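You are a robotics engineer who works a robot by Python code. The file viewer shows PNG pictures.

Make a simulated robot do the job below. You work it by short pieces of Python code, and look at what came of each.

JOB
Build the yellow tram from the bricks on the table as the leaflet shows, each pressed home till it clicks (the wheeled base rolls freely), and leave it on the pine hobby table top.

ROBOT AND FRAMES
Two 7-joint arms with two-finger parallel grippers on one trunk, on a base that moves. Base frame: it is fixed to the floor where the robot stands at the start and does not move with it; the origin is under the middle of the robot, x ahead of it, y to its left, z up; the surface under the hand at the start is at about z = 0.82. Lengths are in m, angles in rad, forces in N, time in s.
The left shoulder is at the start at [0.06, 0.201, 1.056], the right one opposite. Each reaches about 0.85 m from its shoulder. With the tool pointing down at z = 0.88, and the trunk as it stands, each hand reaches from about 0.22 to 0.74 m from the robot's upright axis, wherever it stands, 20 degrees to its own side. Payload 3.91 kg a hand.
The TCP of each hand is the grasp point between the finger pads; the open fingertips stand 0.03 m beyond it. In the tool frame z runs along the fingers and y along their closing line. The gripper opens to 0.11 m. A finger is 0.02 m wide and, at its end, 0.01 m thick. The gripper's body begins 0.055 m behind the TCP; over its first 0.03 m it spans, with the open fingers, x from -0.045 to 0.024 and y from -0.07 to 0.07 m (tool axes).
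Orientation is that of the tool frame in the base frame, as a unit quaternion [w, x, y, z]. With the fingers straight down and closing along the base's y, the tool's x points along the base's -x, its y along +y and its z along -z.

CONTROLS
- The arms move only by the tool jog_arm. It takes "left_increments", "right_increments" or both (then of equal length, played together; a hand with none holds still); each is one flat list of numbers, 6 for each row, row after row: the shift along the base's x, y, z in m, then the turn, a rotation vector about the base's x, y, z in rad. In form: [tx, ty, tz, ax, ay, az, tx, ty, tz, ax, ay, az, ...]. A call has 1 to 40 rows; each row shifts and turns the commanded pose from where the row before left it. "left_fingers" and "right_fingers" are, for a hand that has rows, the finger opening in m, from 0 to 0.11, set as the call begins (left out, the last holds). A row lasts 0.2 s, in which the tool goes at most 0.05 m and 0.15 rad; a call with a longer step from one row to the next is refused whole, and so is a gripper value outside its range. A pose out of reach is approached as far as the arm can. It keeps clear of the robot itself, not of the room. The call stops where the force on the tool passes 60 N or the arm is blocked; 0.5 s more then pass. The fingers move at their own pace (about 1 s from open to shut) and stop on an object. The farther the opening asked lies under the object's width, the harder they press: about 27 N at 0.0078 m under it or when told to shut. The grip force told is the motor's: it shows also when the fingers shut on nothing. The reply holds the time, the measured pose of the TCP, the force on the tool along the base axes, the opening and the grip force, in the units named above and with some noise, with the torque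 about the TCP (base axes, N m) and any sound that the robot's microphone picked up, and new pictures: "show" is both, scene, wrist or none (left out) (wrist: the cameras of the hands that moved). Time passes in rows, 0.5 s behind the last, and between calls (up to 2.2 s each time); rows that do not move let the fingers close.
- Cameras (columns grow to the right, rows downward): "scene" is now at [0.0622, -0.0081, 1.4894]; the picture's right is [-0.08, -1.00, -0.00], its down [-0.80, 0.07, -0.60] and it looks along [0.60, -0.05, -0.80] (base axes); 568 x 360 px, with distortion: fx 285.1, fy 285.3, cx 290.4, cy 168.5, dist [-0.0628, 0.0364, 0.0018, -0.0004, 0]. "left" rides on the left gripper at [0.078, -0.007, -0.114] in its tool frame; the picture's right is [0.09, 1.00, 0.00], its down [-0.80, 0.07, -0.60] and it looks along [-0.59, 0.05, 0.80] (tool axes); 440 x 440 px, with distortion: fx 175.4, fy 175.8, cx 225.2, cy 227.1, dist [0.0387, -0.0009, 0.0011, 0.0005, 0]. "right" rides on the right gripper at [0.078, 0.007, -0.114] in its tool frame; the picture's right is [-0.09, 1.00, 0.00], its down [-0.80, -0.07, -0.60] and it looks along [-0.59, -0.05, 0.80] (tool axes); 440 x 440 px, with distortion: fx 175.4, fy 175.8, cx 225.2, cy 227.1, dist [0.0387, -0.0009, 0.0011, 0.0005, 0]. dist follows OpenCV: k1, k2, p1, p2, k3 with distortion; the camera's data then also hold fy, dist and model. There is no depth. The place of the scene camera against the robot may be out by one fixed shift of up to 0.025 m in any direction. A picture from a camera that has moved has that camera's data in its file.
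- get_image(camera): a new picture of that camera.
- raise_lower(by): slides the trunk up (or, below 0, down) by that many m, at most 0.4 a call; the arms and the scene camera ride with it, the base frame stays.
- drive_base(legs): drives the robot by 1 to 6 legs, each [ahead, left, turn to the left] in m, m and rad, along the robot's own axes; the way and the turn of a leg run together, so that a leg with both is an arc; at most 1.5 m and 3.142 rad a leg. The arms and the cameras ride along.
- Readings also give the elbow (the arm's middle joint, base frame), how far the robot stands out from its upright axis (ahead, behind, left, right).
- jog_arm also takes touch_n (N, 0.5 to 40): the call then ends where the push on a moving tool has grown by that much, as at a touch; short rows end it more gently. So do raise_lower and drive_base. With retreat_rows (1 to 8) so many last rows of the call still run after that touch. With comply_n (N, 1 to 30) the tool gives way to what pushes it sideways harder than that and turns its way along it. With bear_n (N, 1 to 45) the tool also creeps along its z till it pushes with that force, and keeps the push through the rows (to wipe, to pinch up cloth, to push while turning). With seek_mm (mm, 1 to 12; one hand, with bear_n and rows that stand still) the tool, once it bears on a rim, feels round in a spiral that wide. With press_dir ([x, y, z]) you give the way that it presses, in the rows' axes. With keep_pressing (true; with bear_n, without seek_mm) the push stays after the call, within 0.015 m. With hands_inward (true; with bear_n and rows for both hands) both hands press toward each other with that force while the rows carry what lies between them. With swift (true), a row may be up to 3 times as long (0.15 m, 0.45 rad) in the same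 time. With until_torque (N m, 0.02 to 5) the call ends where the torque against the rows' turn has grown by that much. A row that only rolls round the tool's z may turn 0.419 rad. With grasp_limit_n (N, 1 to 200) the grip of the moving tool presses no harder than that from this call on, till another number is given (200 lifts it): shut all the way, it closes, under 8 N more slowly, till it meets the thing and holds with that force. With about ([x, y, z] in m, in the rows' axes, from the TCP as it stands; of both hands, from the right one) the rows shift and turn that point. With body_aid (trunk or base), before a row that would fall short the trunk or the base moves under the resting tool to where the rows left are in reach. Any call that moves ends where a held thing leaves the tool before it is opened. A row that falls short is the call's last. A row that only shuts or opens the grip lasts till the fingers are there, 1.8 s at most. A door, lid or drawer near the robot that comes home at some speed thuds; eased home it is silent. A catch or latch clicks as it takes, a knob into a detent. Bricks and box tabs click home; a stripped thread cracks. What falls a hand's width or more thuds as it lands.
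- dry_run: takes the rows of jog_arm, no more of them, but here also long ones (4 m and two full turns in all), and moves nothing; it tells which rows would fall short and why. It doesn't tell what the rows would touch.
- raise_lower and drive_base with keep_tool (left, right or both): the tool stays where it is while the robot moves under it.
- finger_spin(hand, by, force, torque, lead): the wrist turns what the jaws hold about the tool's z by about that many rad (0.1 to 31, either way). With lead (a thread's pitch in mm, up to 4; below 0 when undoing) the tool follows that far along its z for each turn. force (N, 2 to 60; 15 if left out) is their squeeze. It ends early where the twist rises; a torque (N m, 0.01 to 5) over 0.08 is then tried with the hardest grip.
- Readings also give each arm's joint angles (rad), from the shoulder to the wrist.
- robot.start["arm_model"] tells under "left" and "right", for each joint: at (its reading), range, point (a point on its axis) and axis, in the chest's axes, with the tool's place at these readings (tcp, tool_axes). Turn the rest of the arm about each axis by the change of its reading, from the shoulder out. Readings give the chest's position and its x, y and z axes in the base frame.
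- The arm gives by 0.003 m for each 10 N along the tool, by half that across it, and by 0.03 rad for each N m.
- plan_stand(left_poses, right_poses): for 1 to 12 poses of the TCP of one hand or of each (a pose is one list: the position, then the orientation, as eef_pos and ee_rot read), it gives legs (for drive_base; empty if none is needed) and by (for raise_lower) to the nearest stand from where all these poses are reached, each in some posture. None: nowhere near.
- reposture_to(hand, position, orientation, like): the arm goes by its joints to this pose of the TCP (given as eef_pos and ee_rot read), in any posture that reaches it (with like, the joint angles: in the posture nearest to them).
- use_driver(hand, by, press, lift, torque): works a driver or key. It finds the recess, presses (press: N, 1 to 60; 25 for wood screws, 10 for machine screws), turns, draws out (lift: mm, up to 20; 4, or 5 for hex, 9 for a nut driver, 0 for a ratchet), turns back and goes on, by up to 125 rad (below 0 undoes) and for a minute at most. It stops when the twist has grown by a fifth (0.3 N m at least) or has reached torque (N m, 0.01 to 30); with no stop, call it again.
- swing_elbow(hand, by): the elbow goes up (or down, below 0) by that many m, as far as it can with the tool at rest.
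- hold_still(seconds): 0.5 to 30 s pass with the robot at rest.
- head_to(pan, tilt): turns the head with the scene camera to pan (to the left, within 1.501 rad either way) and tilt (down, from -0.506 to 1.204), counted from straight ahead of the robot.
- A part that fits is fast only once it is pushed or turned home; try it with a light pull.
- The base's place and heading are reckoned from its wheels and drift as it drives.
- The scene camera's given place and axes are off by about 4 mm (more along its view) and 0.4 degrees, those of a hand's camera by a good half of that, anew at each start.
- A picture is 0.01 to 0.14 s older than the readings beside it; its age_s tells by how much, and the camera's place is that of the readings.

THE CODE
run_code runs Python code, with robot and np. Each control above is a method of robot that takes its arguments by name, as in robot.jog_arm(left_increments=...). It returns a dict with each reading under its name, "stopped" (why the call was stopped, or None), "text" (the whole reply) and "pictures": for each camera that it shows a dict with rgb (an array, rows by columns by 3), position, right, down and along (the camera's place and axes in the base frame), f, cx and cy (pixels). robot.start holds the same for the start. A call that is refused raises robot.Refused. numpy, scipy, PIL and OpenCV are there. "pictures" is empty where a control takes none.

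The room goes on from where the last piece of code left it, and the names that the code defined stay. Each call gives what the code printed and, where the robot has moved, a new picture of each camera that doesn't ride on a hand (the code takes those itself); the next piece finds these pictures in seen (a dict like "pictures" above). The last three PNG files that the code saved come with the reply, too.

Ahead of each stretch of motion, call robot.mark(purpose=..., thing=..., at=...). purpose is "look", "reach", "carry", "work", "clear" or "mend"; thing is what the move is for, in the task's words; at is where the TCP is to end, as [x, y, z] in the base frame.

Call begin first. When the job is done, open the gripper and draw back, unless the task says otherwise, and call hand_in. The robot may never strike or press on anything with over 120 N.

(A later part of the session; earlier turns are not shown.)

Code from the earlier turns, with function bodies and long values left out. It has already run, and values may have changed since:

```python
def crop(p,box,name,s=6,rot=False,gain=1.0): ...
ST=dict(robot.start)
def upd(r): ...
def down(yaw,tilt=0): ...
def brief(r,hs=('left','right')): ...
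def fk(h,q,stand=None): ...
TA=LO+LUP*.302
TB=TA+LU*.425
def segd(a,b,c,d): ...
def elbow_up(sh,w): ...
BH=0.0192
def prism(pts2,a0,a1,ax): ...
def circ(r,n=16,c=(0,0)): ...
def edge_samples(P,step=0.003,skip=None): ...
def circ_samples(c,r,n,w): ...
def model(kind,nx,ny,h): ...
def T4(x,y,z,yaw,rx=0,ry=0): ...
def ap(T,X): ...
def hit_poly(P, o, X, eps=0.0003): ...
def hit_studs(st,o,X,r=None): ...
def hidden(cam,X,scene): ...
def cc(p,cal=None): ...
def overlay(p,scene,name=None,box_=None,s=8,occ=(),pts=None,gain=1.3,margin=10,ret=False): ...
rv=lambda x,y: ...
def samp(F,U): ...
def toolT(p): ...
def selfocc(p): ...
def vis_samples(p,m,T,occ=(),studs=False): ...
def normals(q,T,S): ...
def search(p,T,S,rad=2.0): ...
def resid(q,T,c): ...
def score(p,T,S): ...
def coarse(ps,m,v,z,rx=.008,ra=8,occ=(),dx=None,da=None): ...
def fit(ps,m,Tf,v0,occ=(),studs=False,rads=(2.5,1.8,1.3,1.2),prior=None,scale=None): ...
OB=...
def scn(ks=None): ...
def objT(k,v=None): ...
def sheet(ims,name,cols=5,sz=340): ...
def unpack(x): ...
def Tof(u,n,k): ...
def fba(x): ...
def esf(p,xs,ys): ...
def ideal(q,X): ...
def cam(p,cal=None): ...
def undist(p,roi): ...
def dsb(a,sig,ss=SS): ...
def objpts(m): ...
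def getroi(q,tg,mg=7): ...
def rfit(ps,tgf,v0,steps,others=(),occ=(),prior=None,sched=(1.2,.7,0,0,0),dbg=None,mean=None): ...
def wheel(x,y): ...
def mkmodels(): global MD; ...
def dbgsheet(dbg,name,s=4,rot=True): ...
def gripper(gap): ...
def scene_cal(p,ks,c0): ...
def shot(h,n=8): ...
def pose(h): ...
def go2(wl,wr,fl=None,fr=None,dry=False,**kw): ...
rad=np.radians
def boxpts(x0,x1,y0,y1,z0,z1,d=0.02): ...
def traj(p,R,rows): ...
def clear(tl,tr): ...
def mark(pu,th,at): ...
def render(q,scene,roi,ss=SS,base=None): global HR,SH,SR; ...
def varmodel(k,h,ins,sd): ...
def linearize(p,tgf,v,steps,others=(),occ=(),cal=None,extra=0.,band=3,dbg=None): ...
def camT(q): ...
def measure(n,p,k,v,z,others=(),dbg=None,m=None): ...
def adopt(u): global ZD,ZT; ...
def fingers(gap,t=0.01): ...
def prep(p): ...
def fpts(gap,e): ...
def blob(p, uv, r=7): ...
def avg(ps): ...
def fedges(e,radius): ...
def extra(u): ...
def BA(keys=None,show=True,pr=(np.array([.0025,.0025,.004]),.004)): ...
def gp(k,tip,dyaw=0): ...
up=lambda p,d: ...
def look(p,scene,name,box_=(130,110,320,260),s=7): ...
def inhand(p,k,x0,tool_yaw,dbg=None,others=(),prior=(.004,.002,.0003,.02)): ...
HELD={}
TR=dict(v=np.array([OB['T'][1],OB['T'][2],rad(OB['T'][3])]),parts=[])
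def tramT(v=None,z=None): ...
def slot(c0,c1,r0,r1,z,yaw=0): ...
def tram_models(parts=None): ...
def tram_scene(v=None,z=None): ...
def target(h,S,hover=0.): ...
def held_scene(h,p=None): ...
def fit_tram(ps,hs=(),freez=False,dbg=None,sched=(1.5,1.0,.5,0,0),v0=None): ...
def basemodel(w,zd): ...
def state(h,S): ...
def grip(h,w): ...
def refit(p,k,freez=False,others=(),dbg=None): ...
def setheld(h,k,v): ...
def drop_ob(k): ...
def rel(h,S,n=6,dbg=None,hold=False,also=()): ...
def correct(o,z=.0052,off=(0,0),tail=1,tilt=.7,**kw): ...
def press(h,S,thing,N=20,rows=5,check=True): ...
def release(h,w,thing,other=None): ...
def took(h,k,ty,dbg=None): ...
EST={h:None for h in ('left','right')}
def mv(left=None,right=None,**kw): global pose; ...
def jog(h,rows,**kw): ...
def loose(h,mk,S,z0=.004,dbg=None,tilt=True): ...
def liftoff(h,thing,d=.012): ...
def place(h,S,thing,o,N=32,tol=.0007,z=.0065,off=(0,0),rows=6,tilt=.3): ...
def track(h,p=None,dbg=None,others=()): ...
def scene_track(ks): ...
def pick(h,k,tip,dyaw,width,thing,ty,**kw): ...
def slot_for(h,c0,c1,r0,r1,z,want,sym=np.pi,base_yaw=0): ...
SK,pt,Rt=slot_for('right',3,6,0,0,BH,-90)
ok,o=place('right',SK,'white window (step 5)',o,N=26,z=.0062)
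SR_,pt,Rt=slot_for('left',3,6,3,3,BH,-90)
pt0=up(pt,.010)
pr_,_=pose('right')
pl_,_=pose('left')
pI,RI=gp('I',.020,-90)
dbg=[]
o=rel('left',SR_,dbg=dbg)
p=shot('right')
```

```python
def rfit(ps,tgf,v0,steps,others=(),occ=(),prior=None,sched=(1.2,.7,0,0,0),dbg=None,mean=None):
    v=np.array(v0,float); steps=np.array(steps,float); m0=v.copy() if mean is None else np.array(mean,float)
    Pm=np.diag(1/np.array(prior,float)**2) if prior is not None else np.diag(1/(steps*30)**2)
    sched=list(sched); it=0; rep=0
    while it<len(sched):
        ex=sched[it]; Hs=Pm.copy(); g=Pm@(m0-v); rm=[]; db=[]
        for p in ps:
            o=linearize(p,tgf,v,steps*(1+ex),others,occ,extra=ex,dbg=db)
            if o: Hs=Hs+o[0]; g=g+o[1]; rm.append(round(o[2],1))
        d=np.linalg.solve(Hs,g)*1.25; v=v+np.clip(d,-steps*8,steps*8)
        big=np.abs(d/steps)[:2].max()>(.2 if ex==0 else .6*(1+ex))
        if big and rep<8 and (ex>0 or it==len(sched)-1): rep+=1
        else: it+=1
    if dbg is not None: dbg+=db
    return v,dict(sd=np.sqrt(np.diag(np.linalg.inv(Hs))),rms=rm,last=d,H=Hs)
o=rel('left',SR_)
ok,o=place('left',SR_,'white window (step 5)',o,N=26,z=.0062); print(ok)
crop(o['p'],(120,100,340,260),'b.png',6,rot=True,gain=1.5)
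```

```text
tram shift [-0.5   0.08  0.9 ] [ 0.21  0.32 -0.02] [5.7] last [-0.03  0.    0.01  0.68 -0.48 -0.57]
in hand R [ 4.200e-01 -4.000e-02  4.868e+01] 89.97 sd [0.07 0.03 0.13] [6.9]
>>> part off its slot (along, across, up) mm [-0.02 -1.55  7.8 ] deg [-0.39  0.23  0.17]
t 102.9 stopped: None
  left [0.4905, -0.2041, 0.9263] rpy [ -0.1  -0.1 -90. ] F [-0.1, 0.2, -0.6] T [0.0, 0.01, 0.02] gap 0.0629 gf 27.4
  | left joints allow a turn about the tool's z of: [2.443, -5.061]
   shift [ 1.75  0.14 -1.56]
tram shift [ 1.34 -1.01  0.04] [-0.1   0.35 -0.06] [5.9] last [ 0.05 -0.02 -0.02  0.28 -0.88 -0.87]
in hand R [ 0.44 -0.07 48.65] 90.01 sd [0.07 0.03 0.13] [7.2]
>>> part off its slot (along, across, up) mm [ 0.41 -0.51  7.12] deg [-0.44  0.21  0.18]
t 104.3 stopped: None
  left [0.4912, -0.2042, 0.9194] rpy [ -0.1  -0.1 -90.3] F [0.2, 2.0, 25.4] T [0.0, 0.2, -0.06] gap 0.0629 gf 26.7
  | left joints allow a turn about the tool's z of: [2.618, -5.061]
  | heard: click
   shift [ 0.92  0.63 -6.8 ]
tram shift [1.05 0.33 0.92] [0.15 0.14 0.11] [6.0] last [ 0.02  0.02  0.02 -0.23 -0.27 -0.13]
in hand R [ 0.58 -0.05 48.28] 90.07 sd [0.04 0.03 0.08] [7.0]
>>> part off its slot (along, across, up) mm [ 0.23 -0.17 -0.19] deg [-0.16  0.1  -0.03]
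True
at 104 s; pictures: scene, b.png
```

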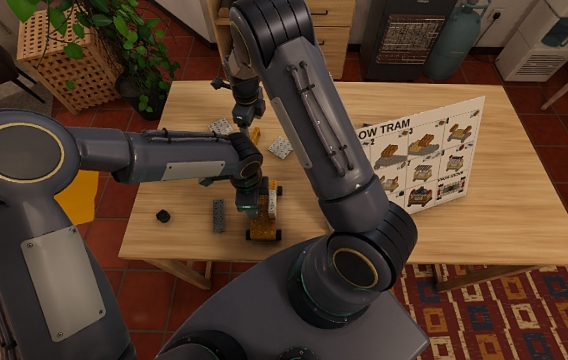

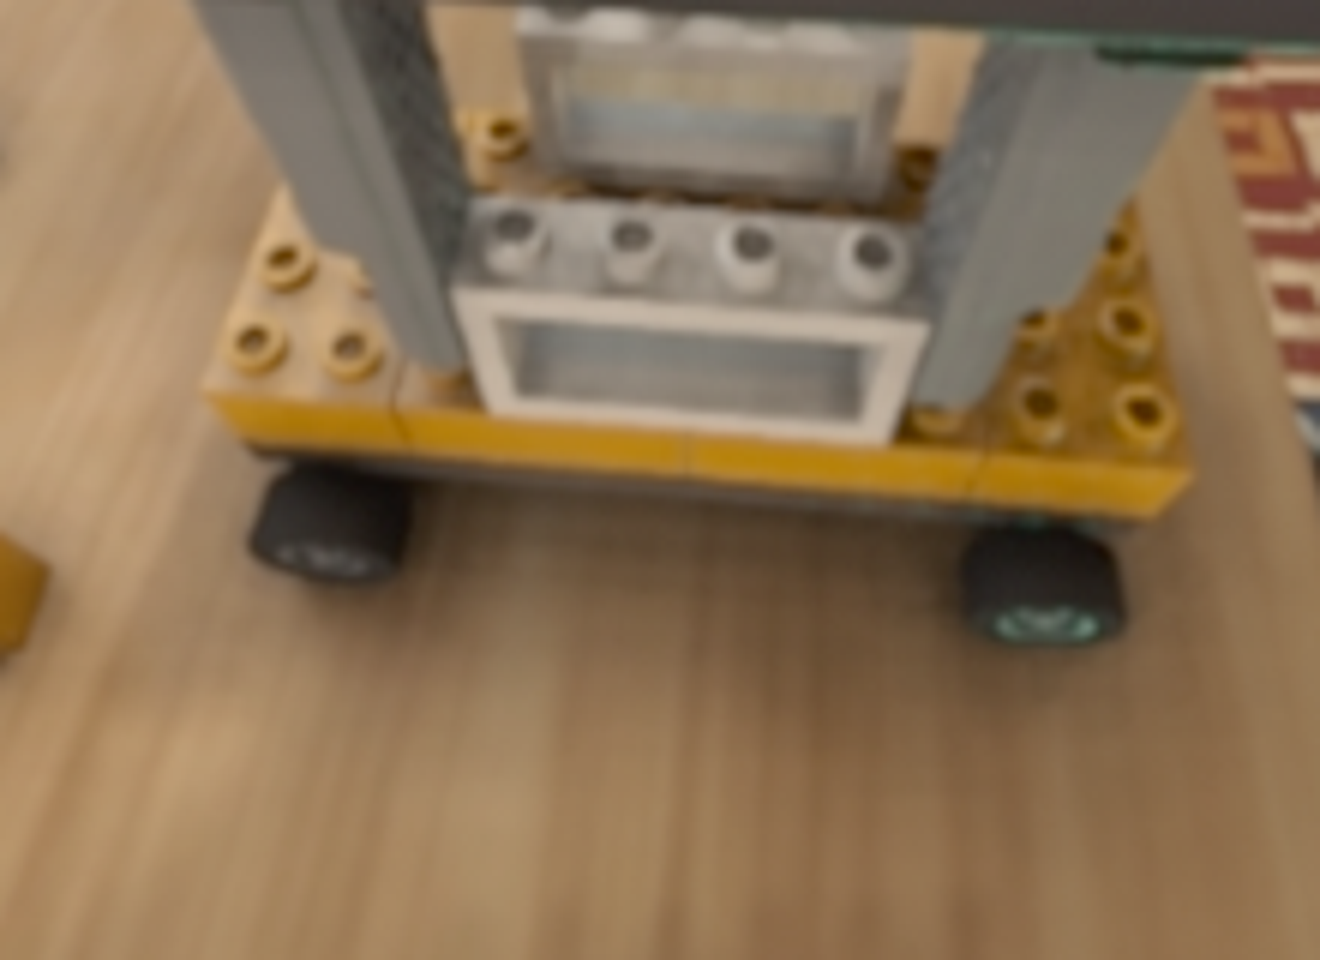

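```python
TR['parts'].append(('win',SR_)); HELD.pop('left')
release('left',.082,'white window (step 5)'); EST['left']=None
pl_,_=pose('left'); pI,RI=gp('I',.020,-90)
mark('reach','yellow window (step 6)',pI)
r=mv(left=[(up(pl_,.04),None),((.55,-.035,.96),down(rad(-84)))],right=[(pI,RI)],early='right')
r=upd(robot.jog_arm(right_increments=[0.]*6,right_fingers=0.052)); brief(r,['right'])
took('right','I',np.pi/2)
p=scene_track('SHGJ')
SI,pt,Rt=slot_for('right',9,9,0,3,BH,0,base_yaw=np.pi/2); pt0=up(pt,.010); pr_,_=pose('right'); print(pt)
mark('carry','yellow window (step 6)',pt)
r=mv(right=[(up(pr_,.055),None),((.66,-.225,.945),down(rad(-50))),(up(pt0,.012)+[.012,0,0],Rt),(pt0,Rt)],tail=3)
dbg=[]; o=rel('right',SI,dbg=dbg); dbgsheet(dbg,'a.png',2)
```

```text
t 105.1 stopped: None
  left [0.4887, -0.2052, 0.9164] rpy [ -0.2  -0.1 -90.3] F [0.5, 0.2, -0.6] T [0.0, 0.0, 0.01] gap 0.0818 gf 0.0
  | left joints allow a turn about the tool's z of: [2.618, -5.061]
rows 8 leaflet 0.121 hands 0.050 
t 107.1 stopped: None
  left [0.5523, -0.0331, 0.9603] rpy [  0.3   0.1 -84.1] F [0.5, 0.6, -0.5] T [0.01, 0.0, 0.06] gap 0.0818 gf 0.1
  right [0.7404, -0.1849, 0.8677] rpy [-1.000e-01 -2.000e-01 -1.084e+02] F [-0.5, 0.4, 0.0] T [0.03, 0.03, -0.01] gap 0.0819 gf 0.0
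  | left joints allow a turn about the tool's z of: [2.094, -5.236]
  | right joints allow a turn about the tool's z of: [1.222, -6.109]
    left at [ 0.5516 -0.0334  0.9599] err mm [ 1.6  1.6 -0.1] [ 0.13 -0.16 -0.02] elbow [0.3072, 0.0777, 1.3287] q [-0.176, 1.011, 0.452, 1.539, -0.852, 1.014, -1.023]
    right at [ 0.7388 -0.1856  0.9192] err mm [ 0.5  0.  49.9] [ 0.12 -0.06  1.01] elbow [0.5617, -0.2638, 1.3141] q [-0.18, 1.058, -0.518, 1.443, 0.157, 0.677, 2.3]
    arm-leaflet 0.199
    left reads off by mm [ 1.6  1.6 -0.1] deg [ 0.13 -0.16 -0.02]
    right reads off by mm [ 2.  -1.9  0. ] deg [-0.14  0.18  0.06]
t 107.8 stopped: None
  right [0.7394, -0.1853, 0.8667] rpy [-2.000e-01 -1.000e-01 -1.084e+02] F [0.2, 0.2, 0.0] T [0.0, -0.02, 0.0] gap 0.063 gf 27.1
  | right joints allow a turn about the tool's z of: [1.222, -6.109]
expected [ 1.2 -1.2 47.6]
in hand I [ 1.43  0.06 47.03] 90.34 sd [0.14 0.04 0.23] [8.5]
tram [ 0.4907 -0.228 ] -0.46 0.8529 moved [-0.06  0.61] [7.9] [ 0.02  0.   -0.05  0.07]
[ 0.56411304 -0.22865746  0.91772714]
rows 18 leaflet 0.060 hands 0.050 
t 112.2 stopped: None
  right [0.5646, -0.2263, 0.926] rpy [ 0.1  0.  -0.7] F [-0.7, 0.5, 0.1] T [0.0, -0.02, -0.03] gap 0.063 gf 27.2
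  | right joints allow a turn about the tool's z of: [3.316, -4.712]
    right at [ 0.7391 -0.1864  0.8694] err mm [175.   42.3 -58.4] [  -0.11   -0.   -107.77] elbow [0.506, -0.3448, 1.4173] q [-0.253, 0.649, -0.248, 2.14, -0.497, 0.431, 1.141]
    arm-leaflet 0.153
    right reads off by mm [-0.7  0.7 -0.2] deg [ 0.19 -0.03 -0.08]
tram shift [0.77 0.17 0.96] [ 0.22 -0.06 -0.09] [5.8] last [ 0.02  0.04  0.09  0.37  0.65 -0.21]
in hand I [-5.600e-01 -3.000e-02  4.807e+01] 90.72 sd [0.11 0.04 0.19] [6.0]
>>> part off its slot (along, across, up) mm [0.58 0.6  7.79] deg [0.25 0.06 0.08]
at 112 s; pictures: scene, a.png
```

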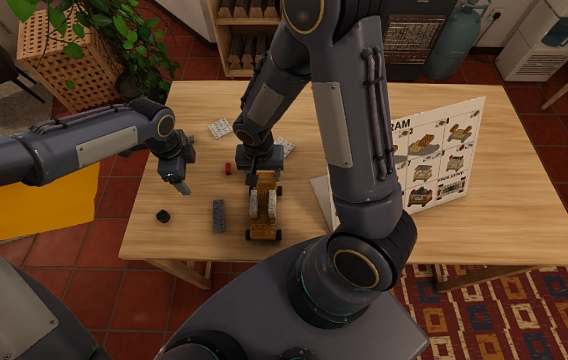

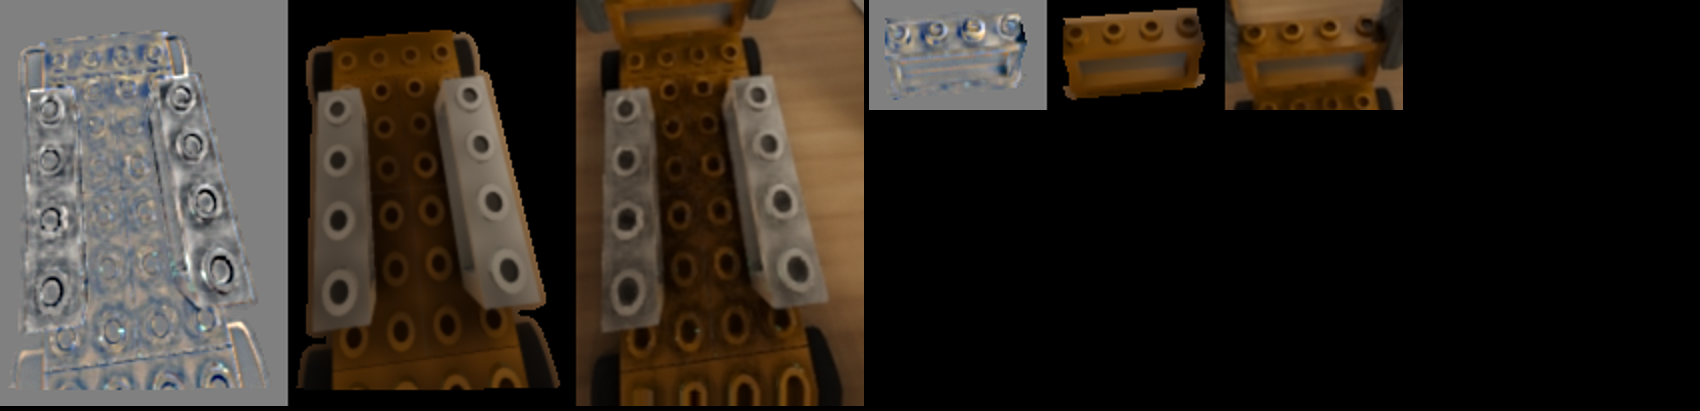

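```python
setheld('right','I',[-.0008,0,.0485,rad(90.1)])
dbg=[]; o=rel('right',SI,dbg=dbg); dbgsheet(dbg[1:],'a.png',8)
def ov(o,mk,name='b.png',box_=(160,130,300,250),s=9): overlay(o['p'],[(m,o['W']@T) for m,T in tram_models()]+[(MD[mk],o['B'])],name,box_,s,occ=selfocc(o['p']),gain=1.7)
ov(o,'win')
```

```text
tram shift [0.01 0.05 0.99] [ 0.03 -0.01 -0.07] [5.8] last [-0.    0.02  0.09  0.2   0.27 -0.11]
in hand I [-0.96 -0.07 48.7 ] 90.69 sd [0.11 0.04 0.19] [6.2]
>>> part off its slot (along, across, up) mm [0.94 0.54 7.13] deg [0.2  0.04 0.03]
at 112 s; pictures: b.png
```

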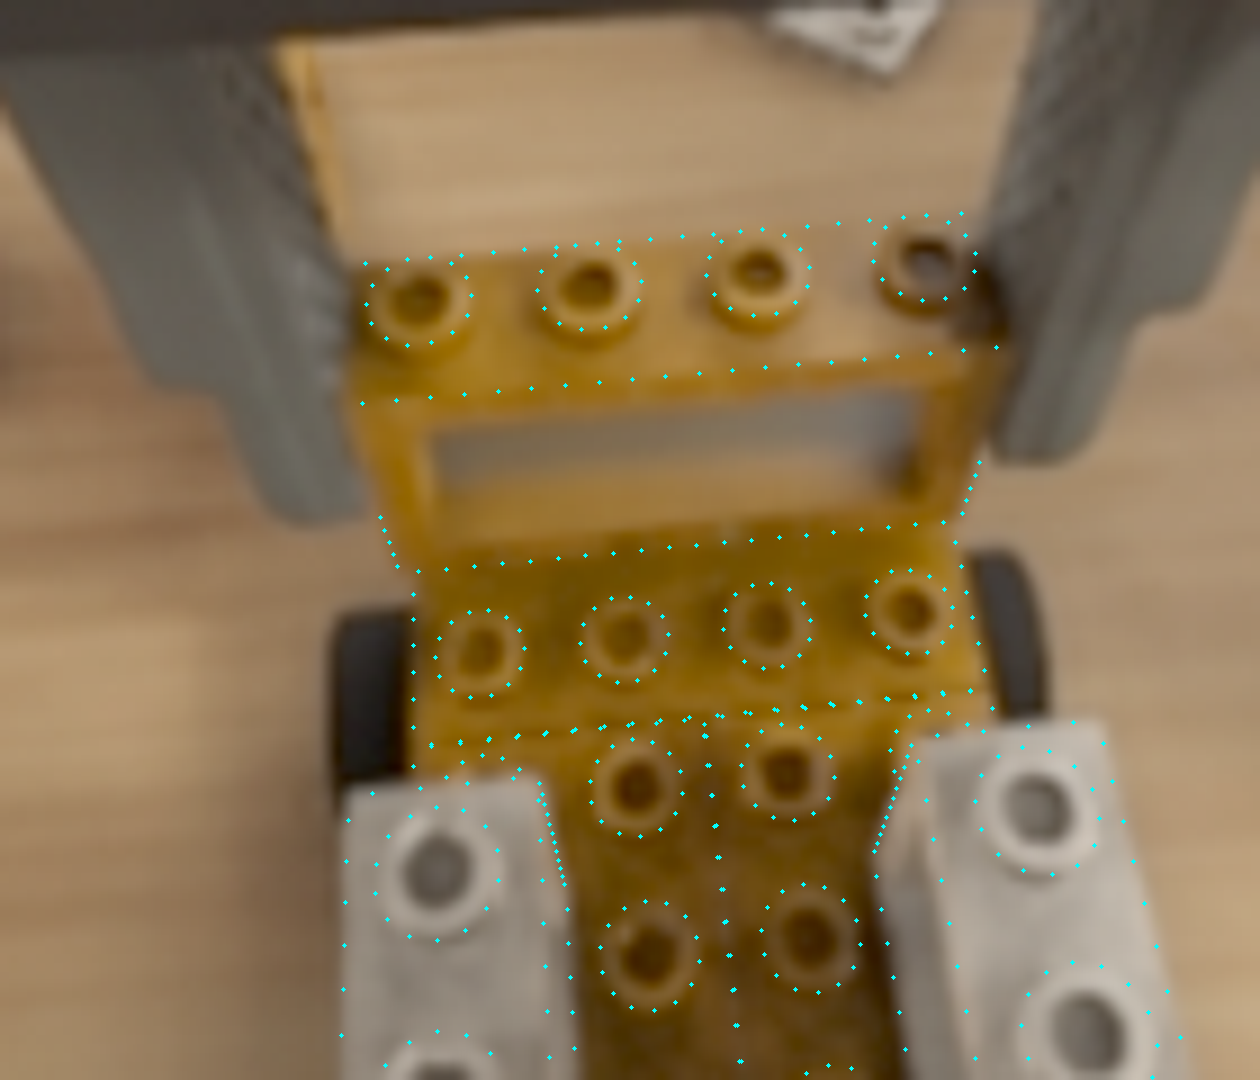

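```python
setheld('right','I',[-.0009,0,.0486,rad(90.3)])
o=rel('right',SI,hold=True)
correct(o,z=.006,tilt=0); o=rel('right',SI,hold=True)
def staged(h,S,thing,o,stages=(11,16,21,26),hold=True):
    mark('work',thing,target(h,S)[0]); F0=0
    for N in stages:
        d=(max(o['e'][2]-.0041,0) if F0<2 else 0)+(N-F0)*.0003; n=max(1,int(np.ceil(d/.0025)))
        r=jog(h,[[0,0,-d/n,0,0,0]]*n); F0=max(r[h+'_wrist_force'][2],0)
        o=rel(h,S,hold=hold)
        if 'click' in r['text']: return True,o
        if F0<N*.55 or np.linalg.norm(o['e'][:2])>.0015: print('CHECK'); return False,o
    return False,o
if np.linalg.norm(o['e'][:2])<.0006:
    ok,o=staged('right',SI,'yellow window (step 6)',o); print(ok); ov(o,'win',box_=(130,40,330,250),s=5)
```

```text
tram shift [-0.03  0.    0.96] [-0.   -0.   -0.05] [5.6] last [-0.    0.01  0.07  0.08  0.27 -0.06]
>>> part off its slot (along, across, up) mm [0.88 0.61 7.26] deg [ 0.19  0.02 -0.36]
t 112.7 stopped: None
  right [0.5632, -0.2272, 0.9228] rpy [ 0.   0.  -0.5] F [-0.3, -0.4, -0.1] T [0.03, -0.01, 0.03] gap 0.063 gf 26.8
  | right joints allow a turn about the tool's z of: [3.316, -4.712]
   shift [ 0.12 -0.59 -2.33]
tram shift [ 1.1  -0.14  0.5 ] [-0.06  0.07 -0.2 ] [5.6] last [ 0.05  0.03  0.07  0.24  0.51 -0.42]
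>>> part off its slot (along, across, up) mm [-0.12  0.16  5.39] deg [0.11 0.19 0.16]
t 113.4 stopped: None
  right [0.5638, -0.227, 0.9217] rpy [-0.1 -0.  -0.6] F [-0.2, -0.1, 2.5] T [-0.11, -0.02, -0.06] gap 0.063 gf 27.1
  | right joints allow a turn about the tool's z of: [3.316, -4.712]
   shift [ 0.43  0.61 -2.91]
tram shift [-0.48  0.62  0.19] [ 0.42 -0.08  0.02] [5.6] last [-0.01  0.02  0.02  0.19  0.09  0.07]
>>> part off its slot (along, across, up) mm [ 0.68 -0.07  2.78] deg [ 0.03  0.   -0.35]
CHECK
False
at 113 s; pictures: scene, b.png
```

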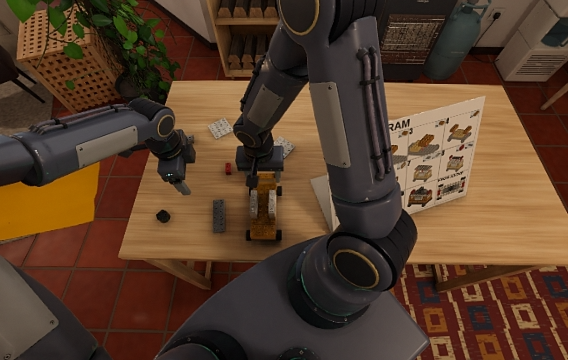

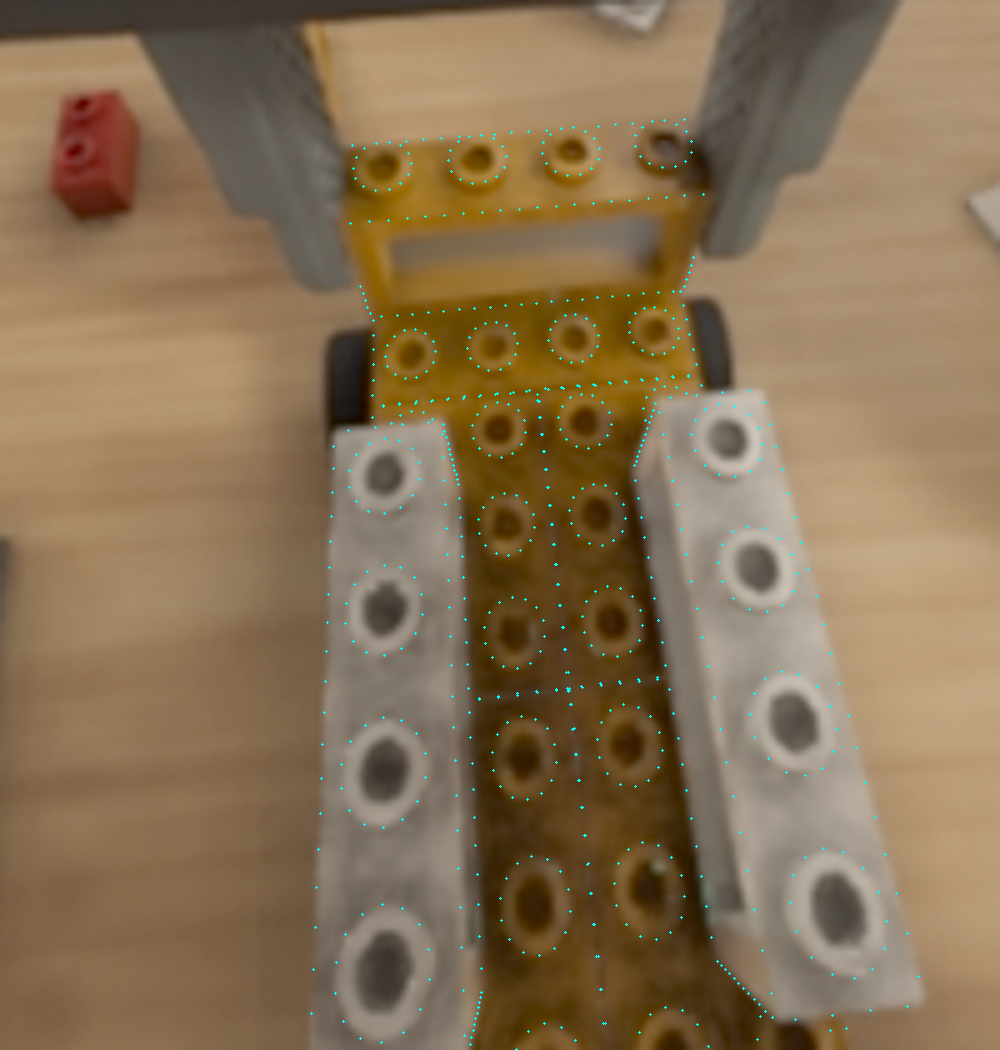

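```python
def staged(h,S,thing,steps=(.003,.002,.0015,.0015),hold=True):
    mark('work',thing,target(h,S)[0]); F0=ST[h+'_wrist_force'][2]
    for d in steps:
        n=max(1,int(np.ceil(d/.003))); r=jog(h,[[0,0,-d/n,0,0,0]]*n); F=r[h+'_wrist_force'][2]
        o=rel(h,S,hold=hold); tl=np.degrees(np.arccos(min(1,o['W'][2,2])))
        if 'click' in r['text']: return True,o
        if tl>1.2 or np.linalg.norm(o['e'][:2])>.0018 or F>30: print('CHECK'); return False,o
    return False,o
ok,o=staged('right',SI,'yellow window (step 6)'); print(ok); ov(o,'win',box_=(130,40,330,250),s=5)
```

```text
t 113.8 stopped: None
  right [0.5637, -0.227, 0.9212] rpy [-0.1 -0.  -0.5] F [0.3, -1.6, 9.5] T [-0.12, 0.0, -0.03] gap 0.063 gf 26.8
  | right joints allow a turn about the tool's z of: [3.316, -4.712]
   shift [-0.13  0.06 -0.45]
tram shift [-0.13  0.08  0.13] [ 0.04 -0.06  0.05] [5.6] last [ 0.    0.01  0.05  0.05  0.13 -0.03]
>>> part off its slot (along, across, up) mm [ 0.72 -0.05  2.39] deg [ 0.02 -0.06 -0.37]
t 114.3 stopped: None
  right [0.5634, -0.2277, 0.9193] rpy [-0.1 -0.  -0.5] F [-0.4, -0.7, 9.5] T [-0.07, 0.02, -0.01] gap 0.063 gf 27.1
  | right joints allow a turn about the tool's z of: [3.316, -4.712]
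   shift [-0.59 -0.55 -2.09]
tram shift [-0.55 -0.49 -0.08] [ 0.13 -0.26  0.05] [6.1] last [-0.02  0.02  0.05  0.38  0.56  0.11]
>>> part off its slot (along, across, up) mm [ 0.7  -0.11  0.51] deg [ 0.21 -0.07 -0.44]
t 114.9 stopped: None
  right [0.5639, -0.2269, 0.9193] rpy [-0.1 -0.1 -0.5] F [0.6, -2.4, 11.4] T [-0.14, 0.02, -0.03] gap 0.063 gf 26.8
  | right joints allow a turn about the tool's z of: [3.316, -4.712]
  | heard: click
   shift [ 0.11 -0.3  -0.63]
tram shift [ 0.11 -0.24  0.  ] [ 0.02 -0.07  0.02] [5.9] last [-0.    0.    0.01  0.05  0.16  0.36]
>>> part off its slot (along, across, up) mm [ 0.76 -0.04 -0.21] deg [ 0.07 -0.08 -0.46]
True
at 115 s; pictures: scene, b.png
```

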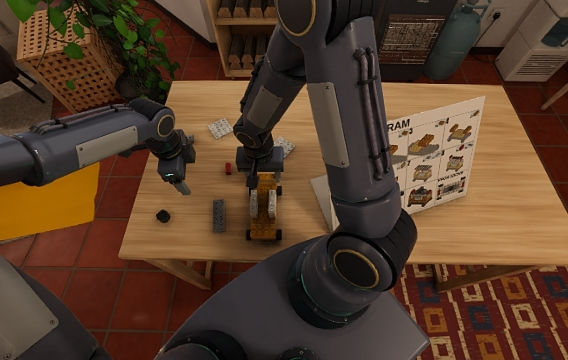

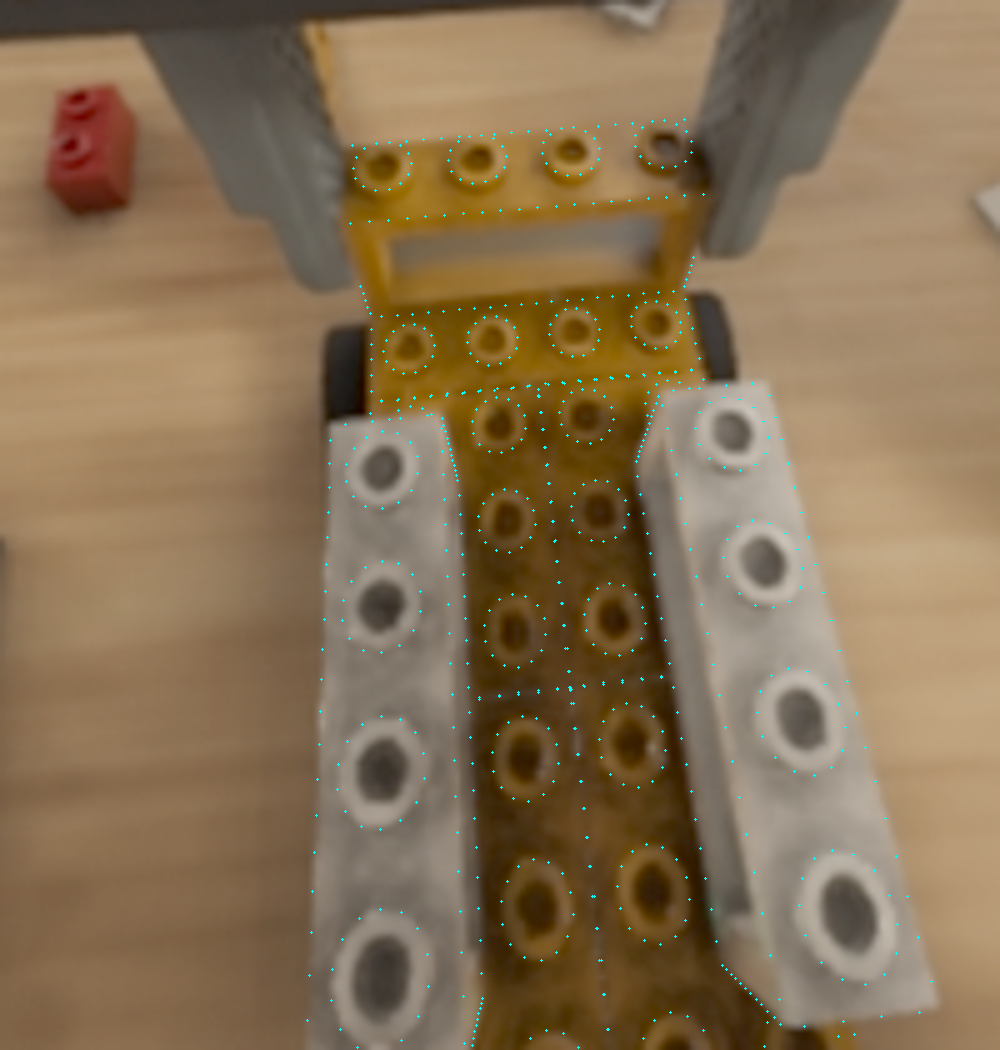

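```python
TR['parts'].append(('win',SI)); HELD.pop('right')
release('right',.084,'yellow window (step 6)'); EST['right']=None
pr_,_=pose('right'); pJ,RJ=gp('J',.022,-90); pW,RW=gp('W',.0012,-90); print(OB['W'],OB['F'])
mark('reach','yellow window (step 6) and white 2x4 plate',pJ)
r=mv(left=[(up(pJ,.06)+[0,.02,0],RJ),(up(pJ,.045),RJ)],right=[(up(pr_,.04),None),((.73,-.27,.975),None),((.81,-.45,.97),None),(up(pW,.075)+[.01,.01,0],RW)],tail=1,late='left')
p=shot('left'); refit(p,'J',others=tram_scene()); refit(p,'M'); track('left',p)
p=shot('right'); refit(p,'W',True); refit(p,'W'); refit(p,'F'); look(p,scn('WFE'),'b.png',(100,40,380,260),s=4)
J_=fk('right',ST['right_joint angles'])[0]; print(J_[[1,3,5]])
```

```text
t 115.7 stopped: None
  right [0.5617, -0.2263, 0.9182] rpy [-0.1 -0.1 -0.3] F [0.8, 0.7, 0.1] T [0.0, 0.03, 0.0] gap 0.0839 gf 0.0
  | right joints allow a turn about the tool's z of: [3.316, -4.712]
['p24', np.float64(0.7770288538919208), np.float64(-0.6351692386281457), np.float64(85.15512561357106)] ['b22', np.float64(0.7804700188382102), np.float64(-0.5535227598118168), np.float64(-13.714841016198513)]
rows 17 leaflet 0.036 hands 0.061 
t 120.4 stopped: None
  left [0.6449, -0.1684, 0.9167] rpy [  0.4   0.2 -82.9] F [-0.5, 1.6, -0.1] T [-0.01, -0.02, 0.0] gap 0.0818 gf 0.0
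  right [0.7878, -0.6261, 0.926] rpy [ 0.2 -0.1 -4.6] F [-0.1, 0.2, 0.4] T [0.02, -0.03, 0.0] gap 0.0839 gf 0.1
  | left joints allow a turn about the tool's z of: [2.094, -4.712]
  | right joints allow a turn about the tool's z of: [3.84, -3.142]
    left at [ 0.5506 -0.0344  0.9599] err mm [-91.7 136.6  43.6] [ 0.05 -0.06 -1.2 ] elbow [0.3977, -0.0277, 1.2583] q [-0.483, 1.382, 0.452, 1.065, -0.831, 1.124, -0.916]
    right at [ 0.7877 -0.627   0.9255] err mm [ 0.6 -1.8 -0. ] [0.19 0.01 0.22] elbow [0.5598, -0.5568, 1.3383] q [0.939, 0.656, -0.096, 1.351, -0.164, 0.845, -0.22]
    arm-leaflet 0.133
    left reads off by mm [ 1.9  0.5 -0.2] deg [ 0.28 -0.28 -0.24]
    right reads off by mm [ 0.6 -1.8 -0. ] deg [0.19 0.01 0.22]
J [ 0.643  -0.1711] 7.24 [] moved [ 0.71 -0.19] [4.5]
M [ 0.6332 -0.1127] 5.38 [] moved [ 0.29 -1.46] [3.4]
tram [ 0.4907 -0.2297] 0.34 0.8505 moved [-0.88 -0.59] [6.3] [-0.05 -0.02  0.15 -0.04]
W [ 0.7779 -0.6369] 84.99 [0.8198] moved [ 0.9  -1.77] [5.4]
W [ 0.778 -0.637] 85.0 [] moved [ 1.01 -1.82] [5.4]
F [ 0.7815 -0.5552] -14.27 [] moved [ 1.04 -1.68] [3.6]
[[ 0.31996707 -0.42523749  1.14358657]
 [ 0.56293888 -0.55776221  1.33771185]
 [ 0.78595919 -0.6259508   1.13052105]]
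at 120 s; pictures: scene, b.png
```

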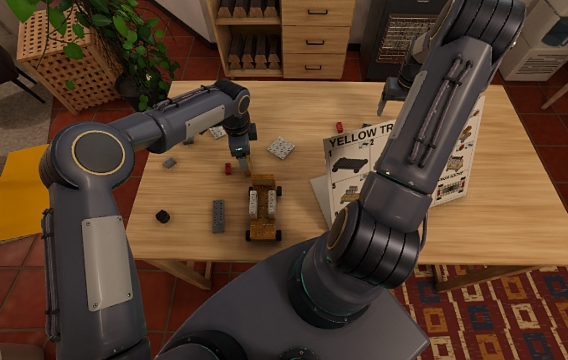

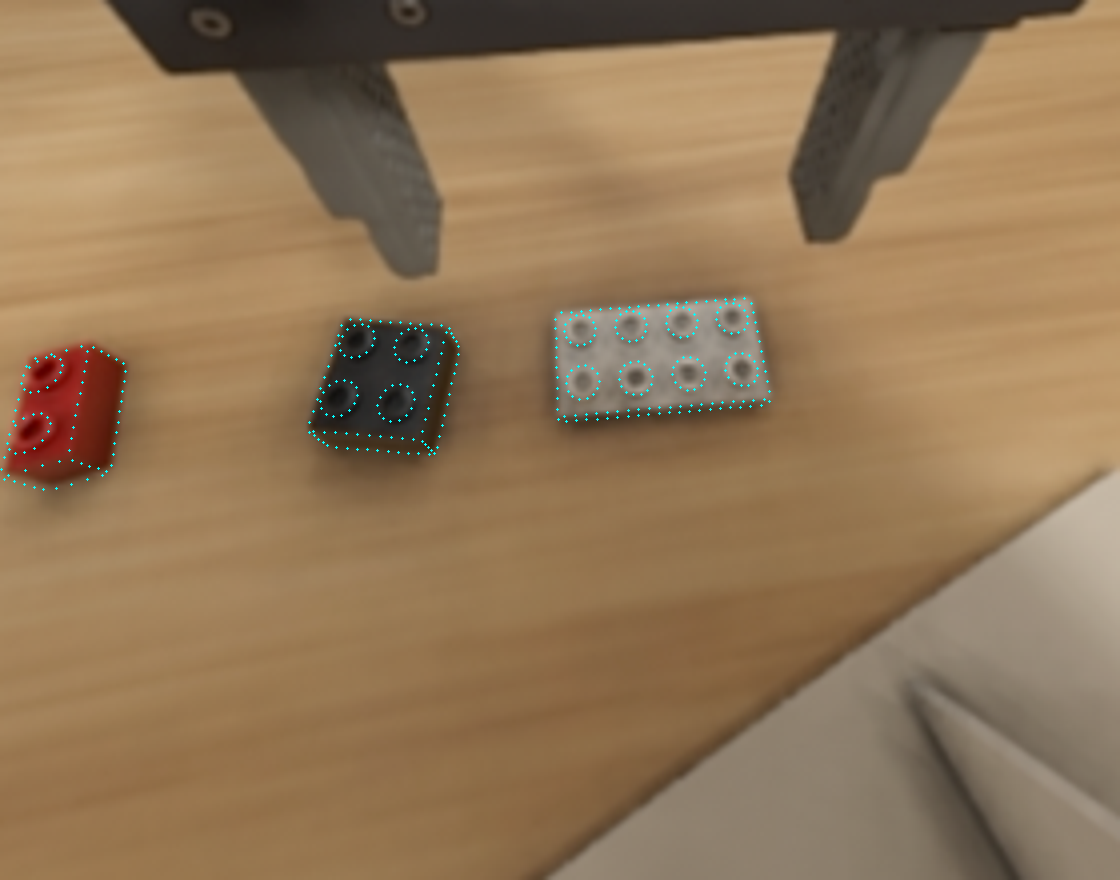

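```python
OB['W'][1:3]=[.7775,-.6361]; OB['F'][1:3]=[.781,-.5544]
pW,RW=gp('W',.005,-90); pJ,RJ=gp('J',.022,-90)
e=elbow_up(J_[1],pW+[0,0,.2]); print('predicted forearm clearance',segd(e+[0,-.02,-.005],pW+[0,0,.2],TA,TB))
mark('reach','yellow window (step 6) and white 2x4 plate',pW)
r=mv(left=[(pJ,RJ)],right=[(up(pW,.03),RW),(pW,RW)],vmax=.03)
def tablegrip(h,k,width,ty,back=.0007,other=None):
    r=jog(h,[[0,0,-.002,0,0,0]]*4,touch_n=2.0); F=r[h+'_wrist_force'][2]; print('tip z',pose(h)[0][2]-.03)
    if not r['stopped']: print('no touch'); return
    d={h+'_increments':[0,0,float(max(F,0)*.0003+back),0,0,0],h+'_fingers':float(width-.012)}
    if other: d[other[0]+'_increments']=[0.]*6; d[other[0]+'_fingers']=float(other[1])
    r=upd(robot.jog_arm(**d))
    if r[h+'_grip_force']<20: r=upd(robot.jog_arm(**{h+'_increments':[0.]*12}))
    brief(r); return took(h,k,ty)
p=tablegrip('right','W',.064,np.pi/2,other=('left',.052))
crop(p,(150,120,300,250),'b.png',7,rot=True,gain=1.4)
took('left','J',np.pi/2)
```

```text
predicted forearm clearance 0.088384839841987
rows 3 leaflet 0.036 hands 0.335 
t 121.5 stopped: None
  left [0.644, -0.1704, 0.8721] rpy [  0.2  -0.1 -82.9] F [0.3, 0.9, 0.2] T [-0.03, -0.01, -0.03] gap 0.0818 gf 0.1
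  right [0.7772, -0.6342, 0.8521] rpy [ 0.2  0.  -5. ] F [0.4, -0.3, -0.7] T [0.01, -0.03, 0.01] gap 0.0839 gf 0.0
  | left joints allow a turn about the tool's z of: [2.094, -4.538]
  | right joints allow a turn about the tool's z of: [3.84, -3.316]
    left at [ 0.6431 -0.1707  0.9163] err mm [ 0.1  0.4 44.9] [ 0.11 -0.11 -0.14] elbow [0.4067, -0.0317, 1.2329] q [-0.473, 1.464, 0.424, 1.044, -0.848, 1.056, -0.916]
    right at [ 0.7873 -0.6259  0.9256] err mm [ 9.8 10.2 71.2] [0.08 0.   0.24] elbow [0.5847, -0.5676, 1.296] q [0.99, 0.798, -0.099, 1.344, -0.152, 0.703, -0.243]
    arm-leaflet 0.088
    left reads off by mm [-0.2  0.5  1.8] deg [-0.1  -0.16 -0.27]
    right reads off by mm [-1.1  1.4 -1.4] deg [ 0.27  0.12 -0.23]
t 122.6 stopped: stopped in row 3 (right hand): the force on the tool changed by as much as was asked; the commanded pose now lies on the row's line, as far along as the tool got
  right [0.7767, -0.6351, 0.8505] rpy [ 0.1  0.  -5. ] F [-0.4, 0.3, 1.5] T [-0.04, 0.04, -0.04] gap 0.0839 gf 0.0
  | right joints allow a turn about the tool's z of: [3.84, -3.316]
  | stopped in row 3 (right hand): the force on the tool changed by as much as was asked; the commanded pose now lies on the row's line, as far along as the tool got
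   shift [ 0.26 -1.26 -2.34]
tip z 0.8206424886573536
t 123.4 stopped: None
  left [0.6439, -0.1707, 0.8731] rpy [  0.2  -0.2 -83. ] F [0.6, 0.2, 0.9] T [-0.01, 0.01, -0.02] gap 0.0629 gf 26.9
  right [0.7765, -0.6344, 0.8504] rpy [ 0.1  0.1 -5. ] F [-0.9, 0.1, -0.1] T [0.0, 0.04, 0.0] gap 0.0631 gf 27.1
  | left joints allow a turn about the tool's z of: [2.094, -4.712]
  | right joints allow a turn about the tool's z of: [3.84, -3.316]
expected [-0.6  0.6 32.2]
in hand W [-9.000e-02  2.000e-02  3.156e+01] 90.32 sd [0.09 0.03 0.16] [6.4]
expected [ 0.3 -1.  53.2]
in hand J [ 0.95 -0.08 52.84] 89.86 sd [0.11 0.03 0.17] [5.8]
at 123 s; pictures: scene, b.png
```

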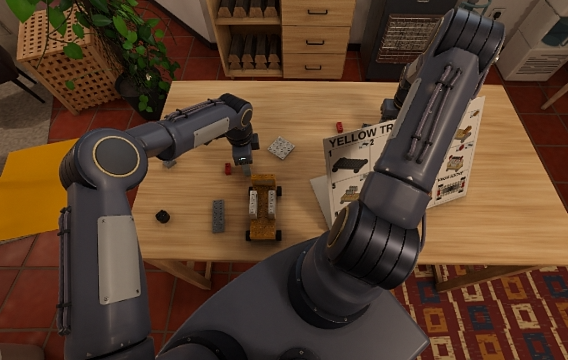

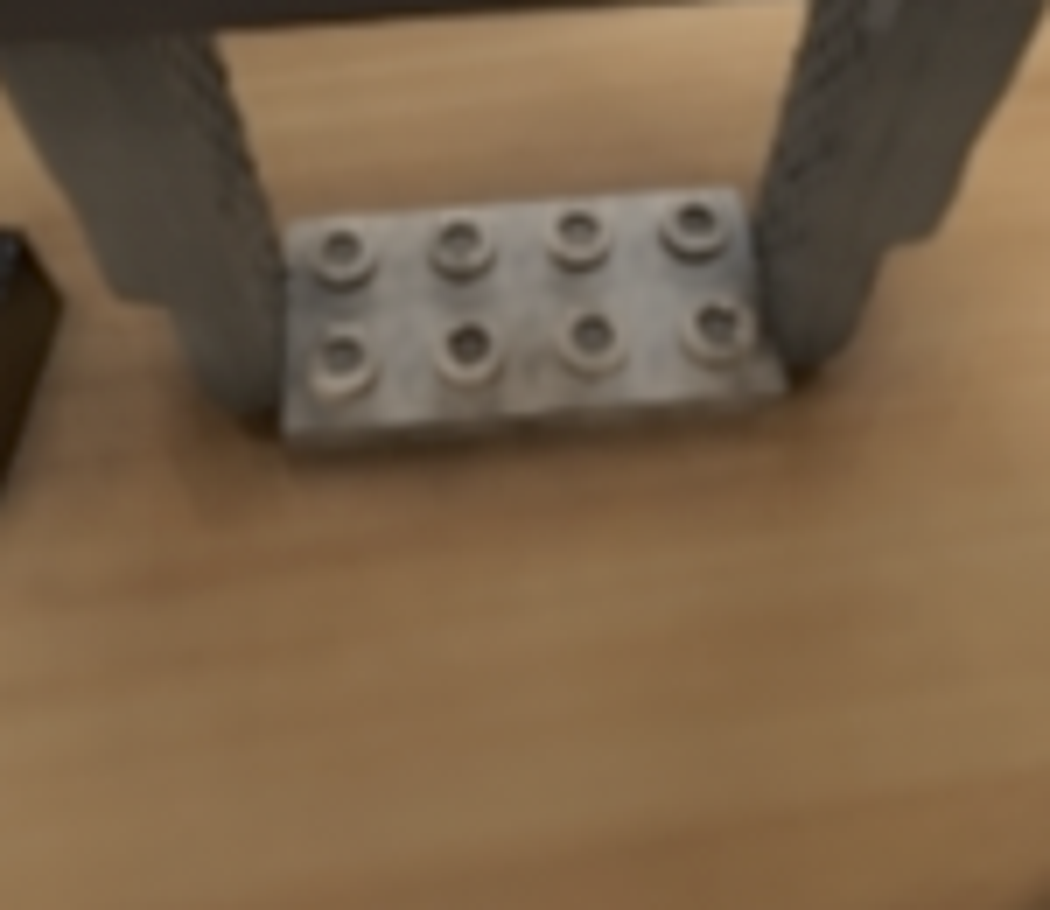

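```python
TR['v'][2]=rad(0.0)
SJ,pt,Rt=slot_for('left',0,0,0,3,BH,0,base_yaw=np.pi/2); pt0=up(pt,.010); pr_,_=pose('right'); pl_,_=pose('left'); print(pt); EST['right']=None
mark('carry','yellow window (step 6)',pt)
r=mv(left=[(up(pl_,.075)+[.002,.004,0],None),((.57,-.15,.992),down(rad(-55))),((.44,-.205,.985),down(rad(-8))),(up(pt0,.02),Rt),(pt0,Rt)],right=[(up(pr_,.07)+[.008,.004,0],None),((.815,-.47,.98),down(rad(-2))),((.75,-.30,.995),down(0))],tail=3)
dbg=[]; o=rel('left',SJ,dbg=dbg); dbgsheet(dbg,'a.png',4); ov(o,'win',box_=(150,120,310,260),s=7)
```

```text
[ 0.41964892 -0.22960752  0.92354108]
rows 15 leaflet 0.034 hands 0.185 
t 127.5 stopped: None
  left [0.4194, -0.23, 0.9352] rpy [ 0.2 -0.1  0.1] F [0.5, 0.4, 0.5] T [0.03, -0.02, -0.02] gap 0.0628 gf 27.4
  right [0.7494, -0.2988, 0.9931] rpy [-0.2 -0.1  0.1] F [0.0, -0.6, -1.0] T [0.0, -0.01, 0.03] gap 0.0625 gf 26.9
  | left joints allow a turn about the tool's z of: [4.363, -3.316]
  | right joints allow a turn about the tool's z of: [3.316, -4.014]
    left at [ 0.6429 -0.1709  0.8721] err mm [223.3  58.7 -61.4] [ 1.000e-02 -8.000e-02 -8.301e+01] elbow [0.3061, -0.0989, 1.4009] q [-0.864, 0.949, 0.126, 1.977, -0.572, 0.59, 0.874]
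    right at [ 0.7497 -0.3005  0.9956] err mm [-0.3 -0.5  0.6] [-0.16 -0.05  0.05] elbow [0.5381, -0.4178, 1.3997] q [0.159, 0.581, -0.155, 1.614, -0.333, 0.874, 0.532]
    arm-leaflet 0.218
    left reads off by mm [-0.1  0.4  0.1] deg [0.1  0.12 0.01]
    right reads off by mm [-0.3 -0.5  0.6] deg [-0.16 -0.05  0.05]
tram shift [ 0.93  1.35 -1.52] [ 0.4  -0.19  0.31] [3.5] last [ 0.05 -0.01 -0.06  0.47  0.67  0.03]
in hand J [ 1.01  0.11 52.84] 89.79 sd [0.1  0.04 0.17] [4.4]
>>> part off its slot (along, across, up) mm [-1.28 -0.69 11.62] deg [ 0.29 -0.18 -0.46]
at 127 s; pictures: scene, a.png, b.png
```

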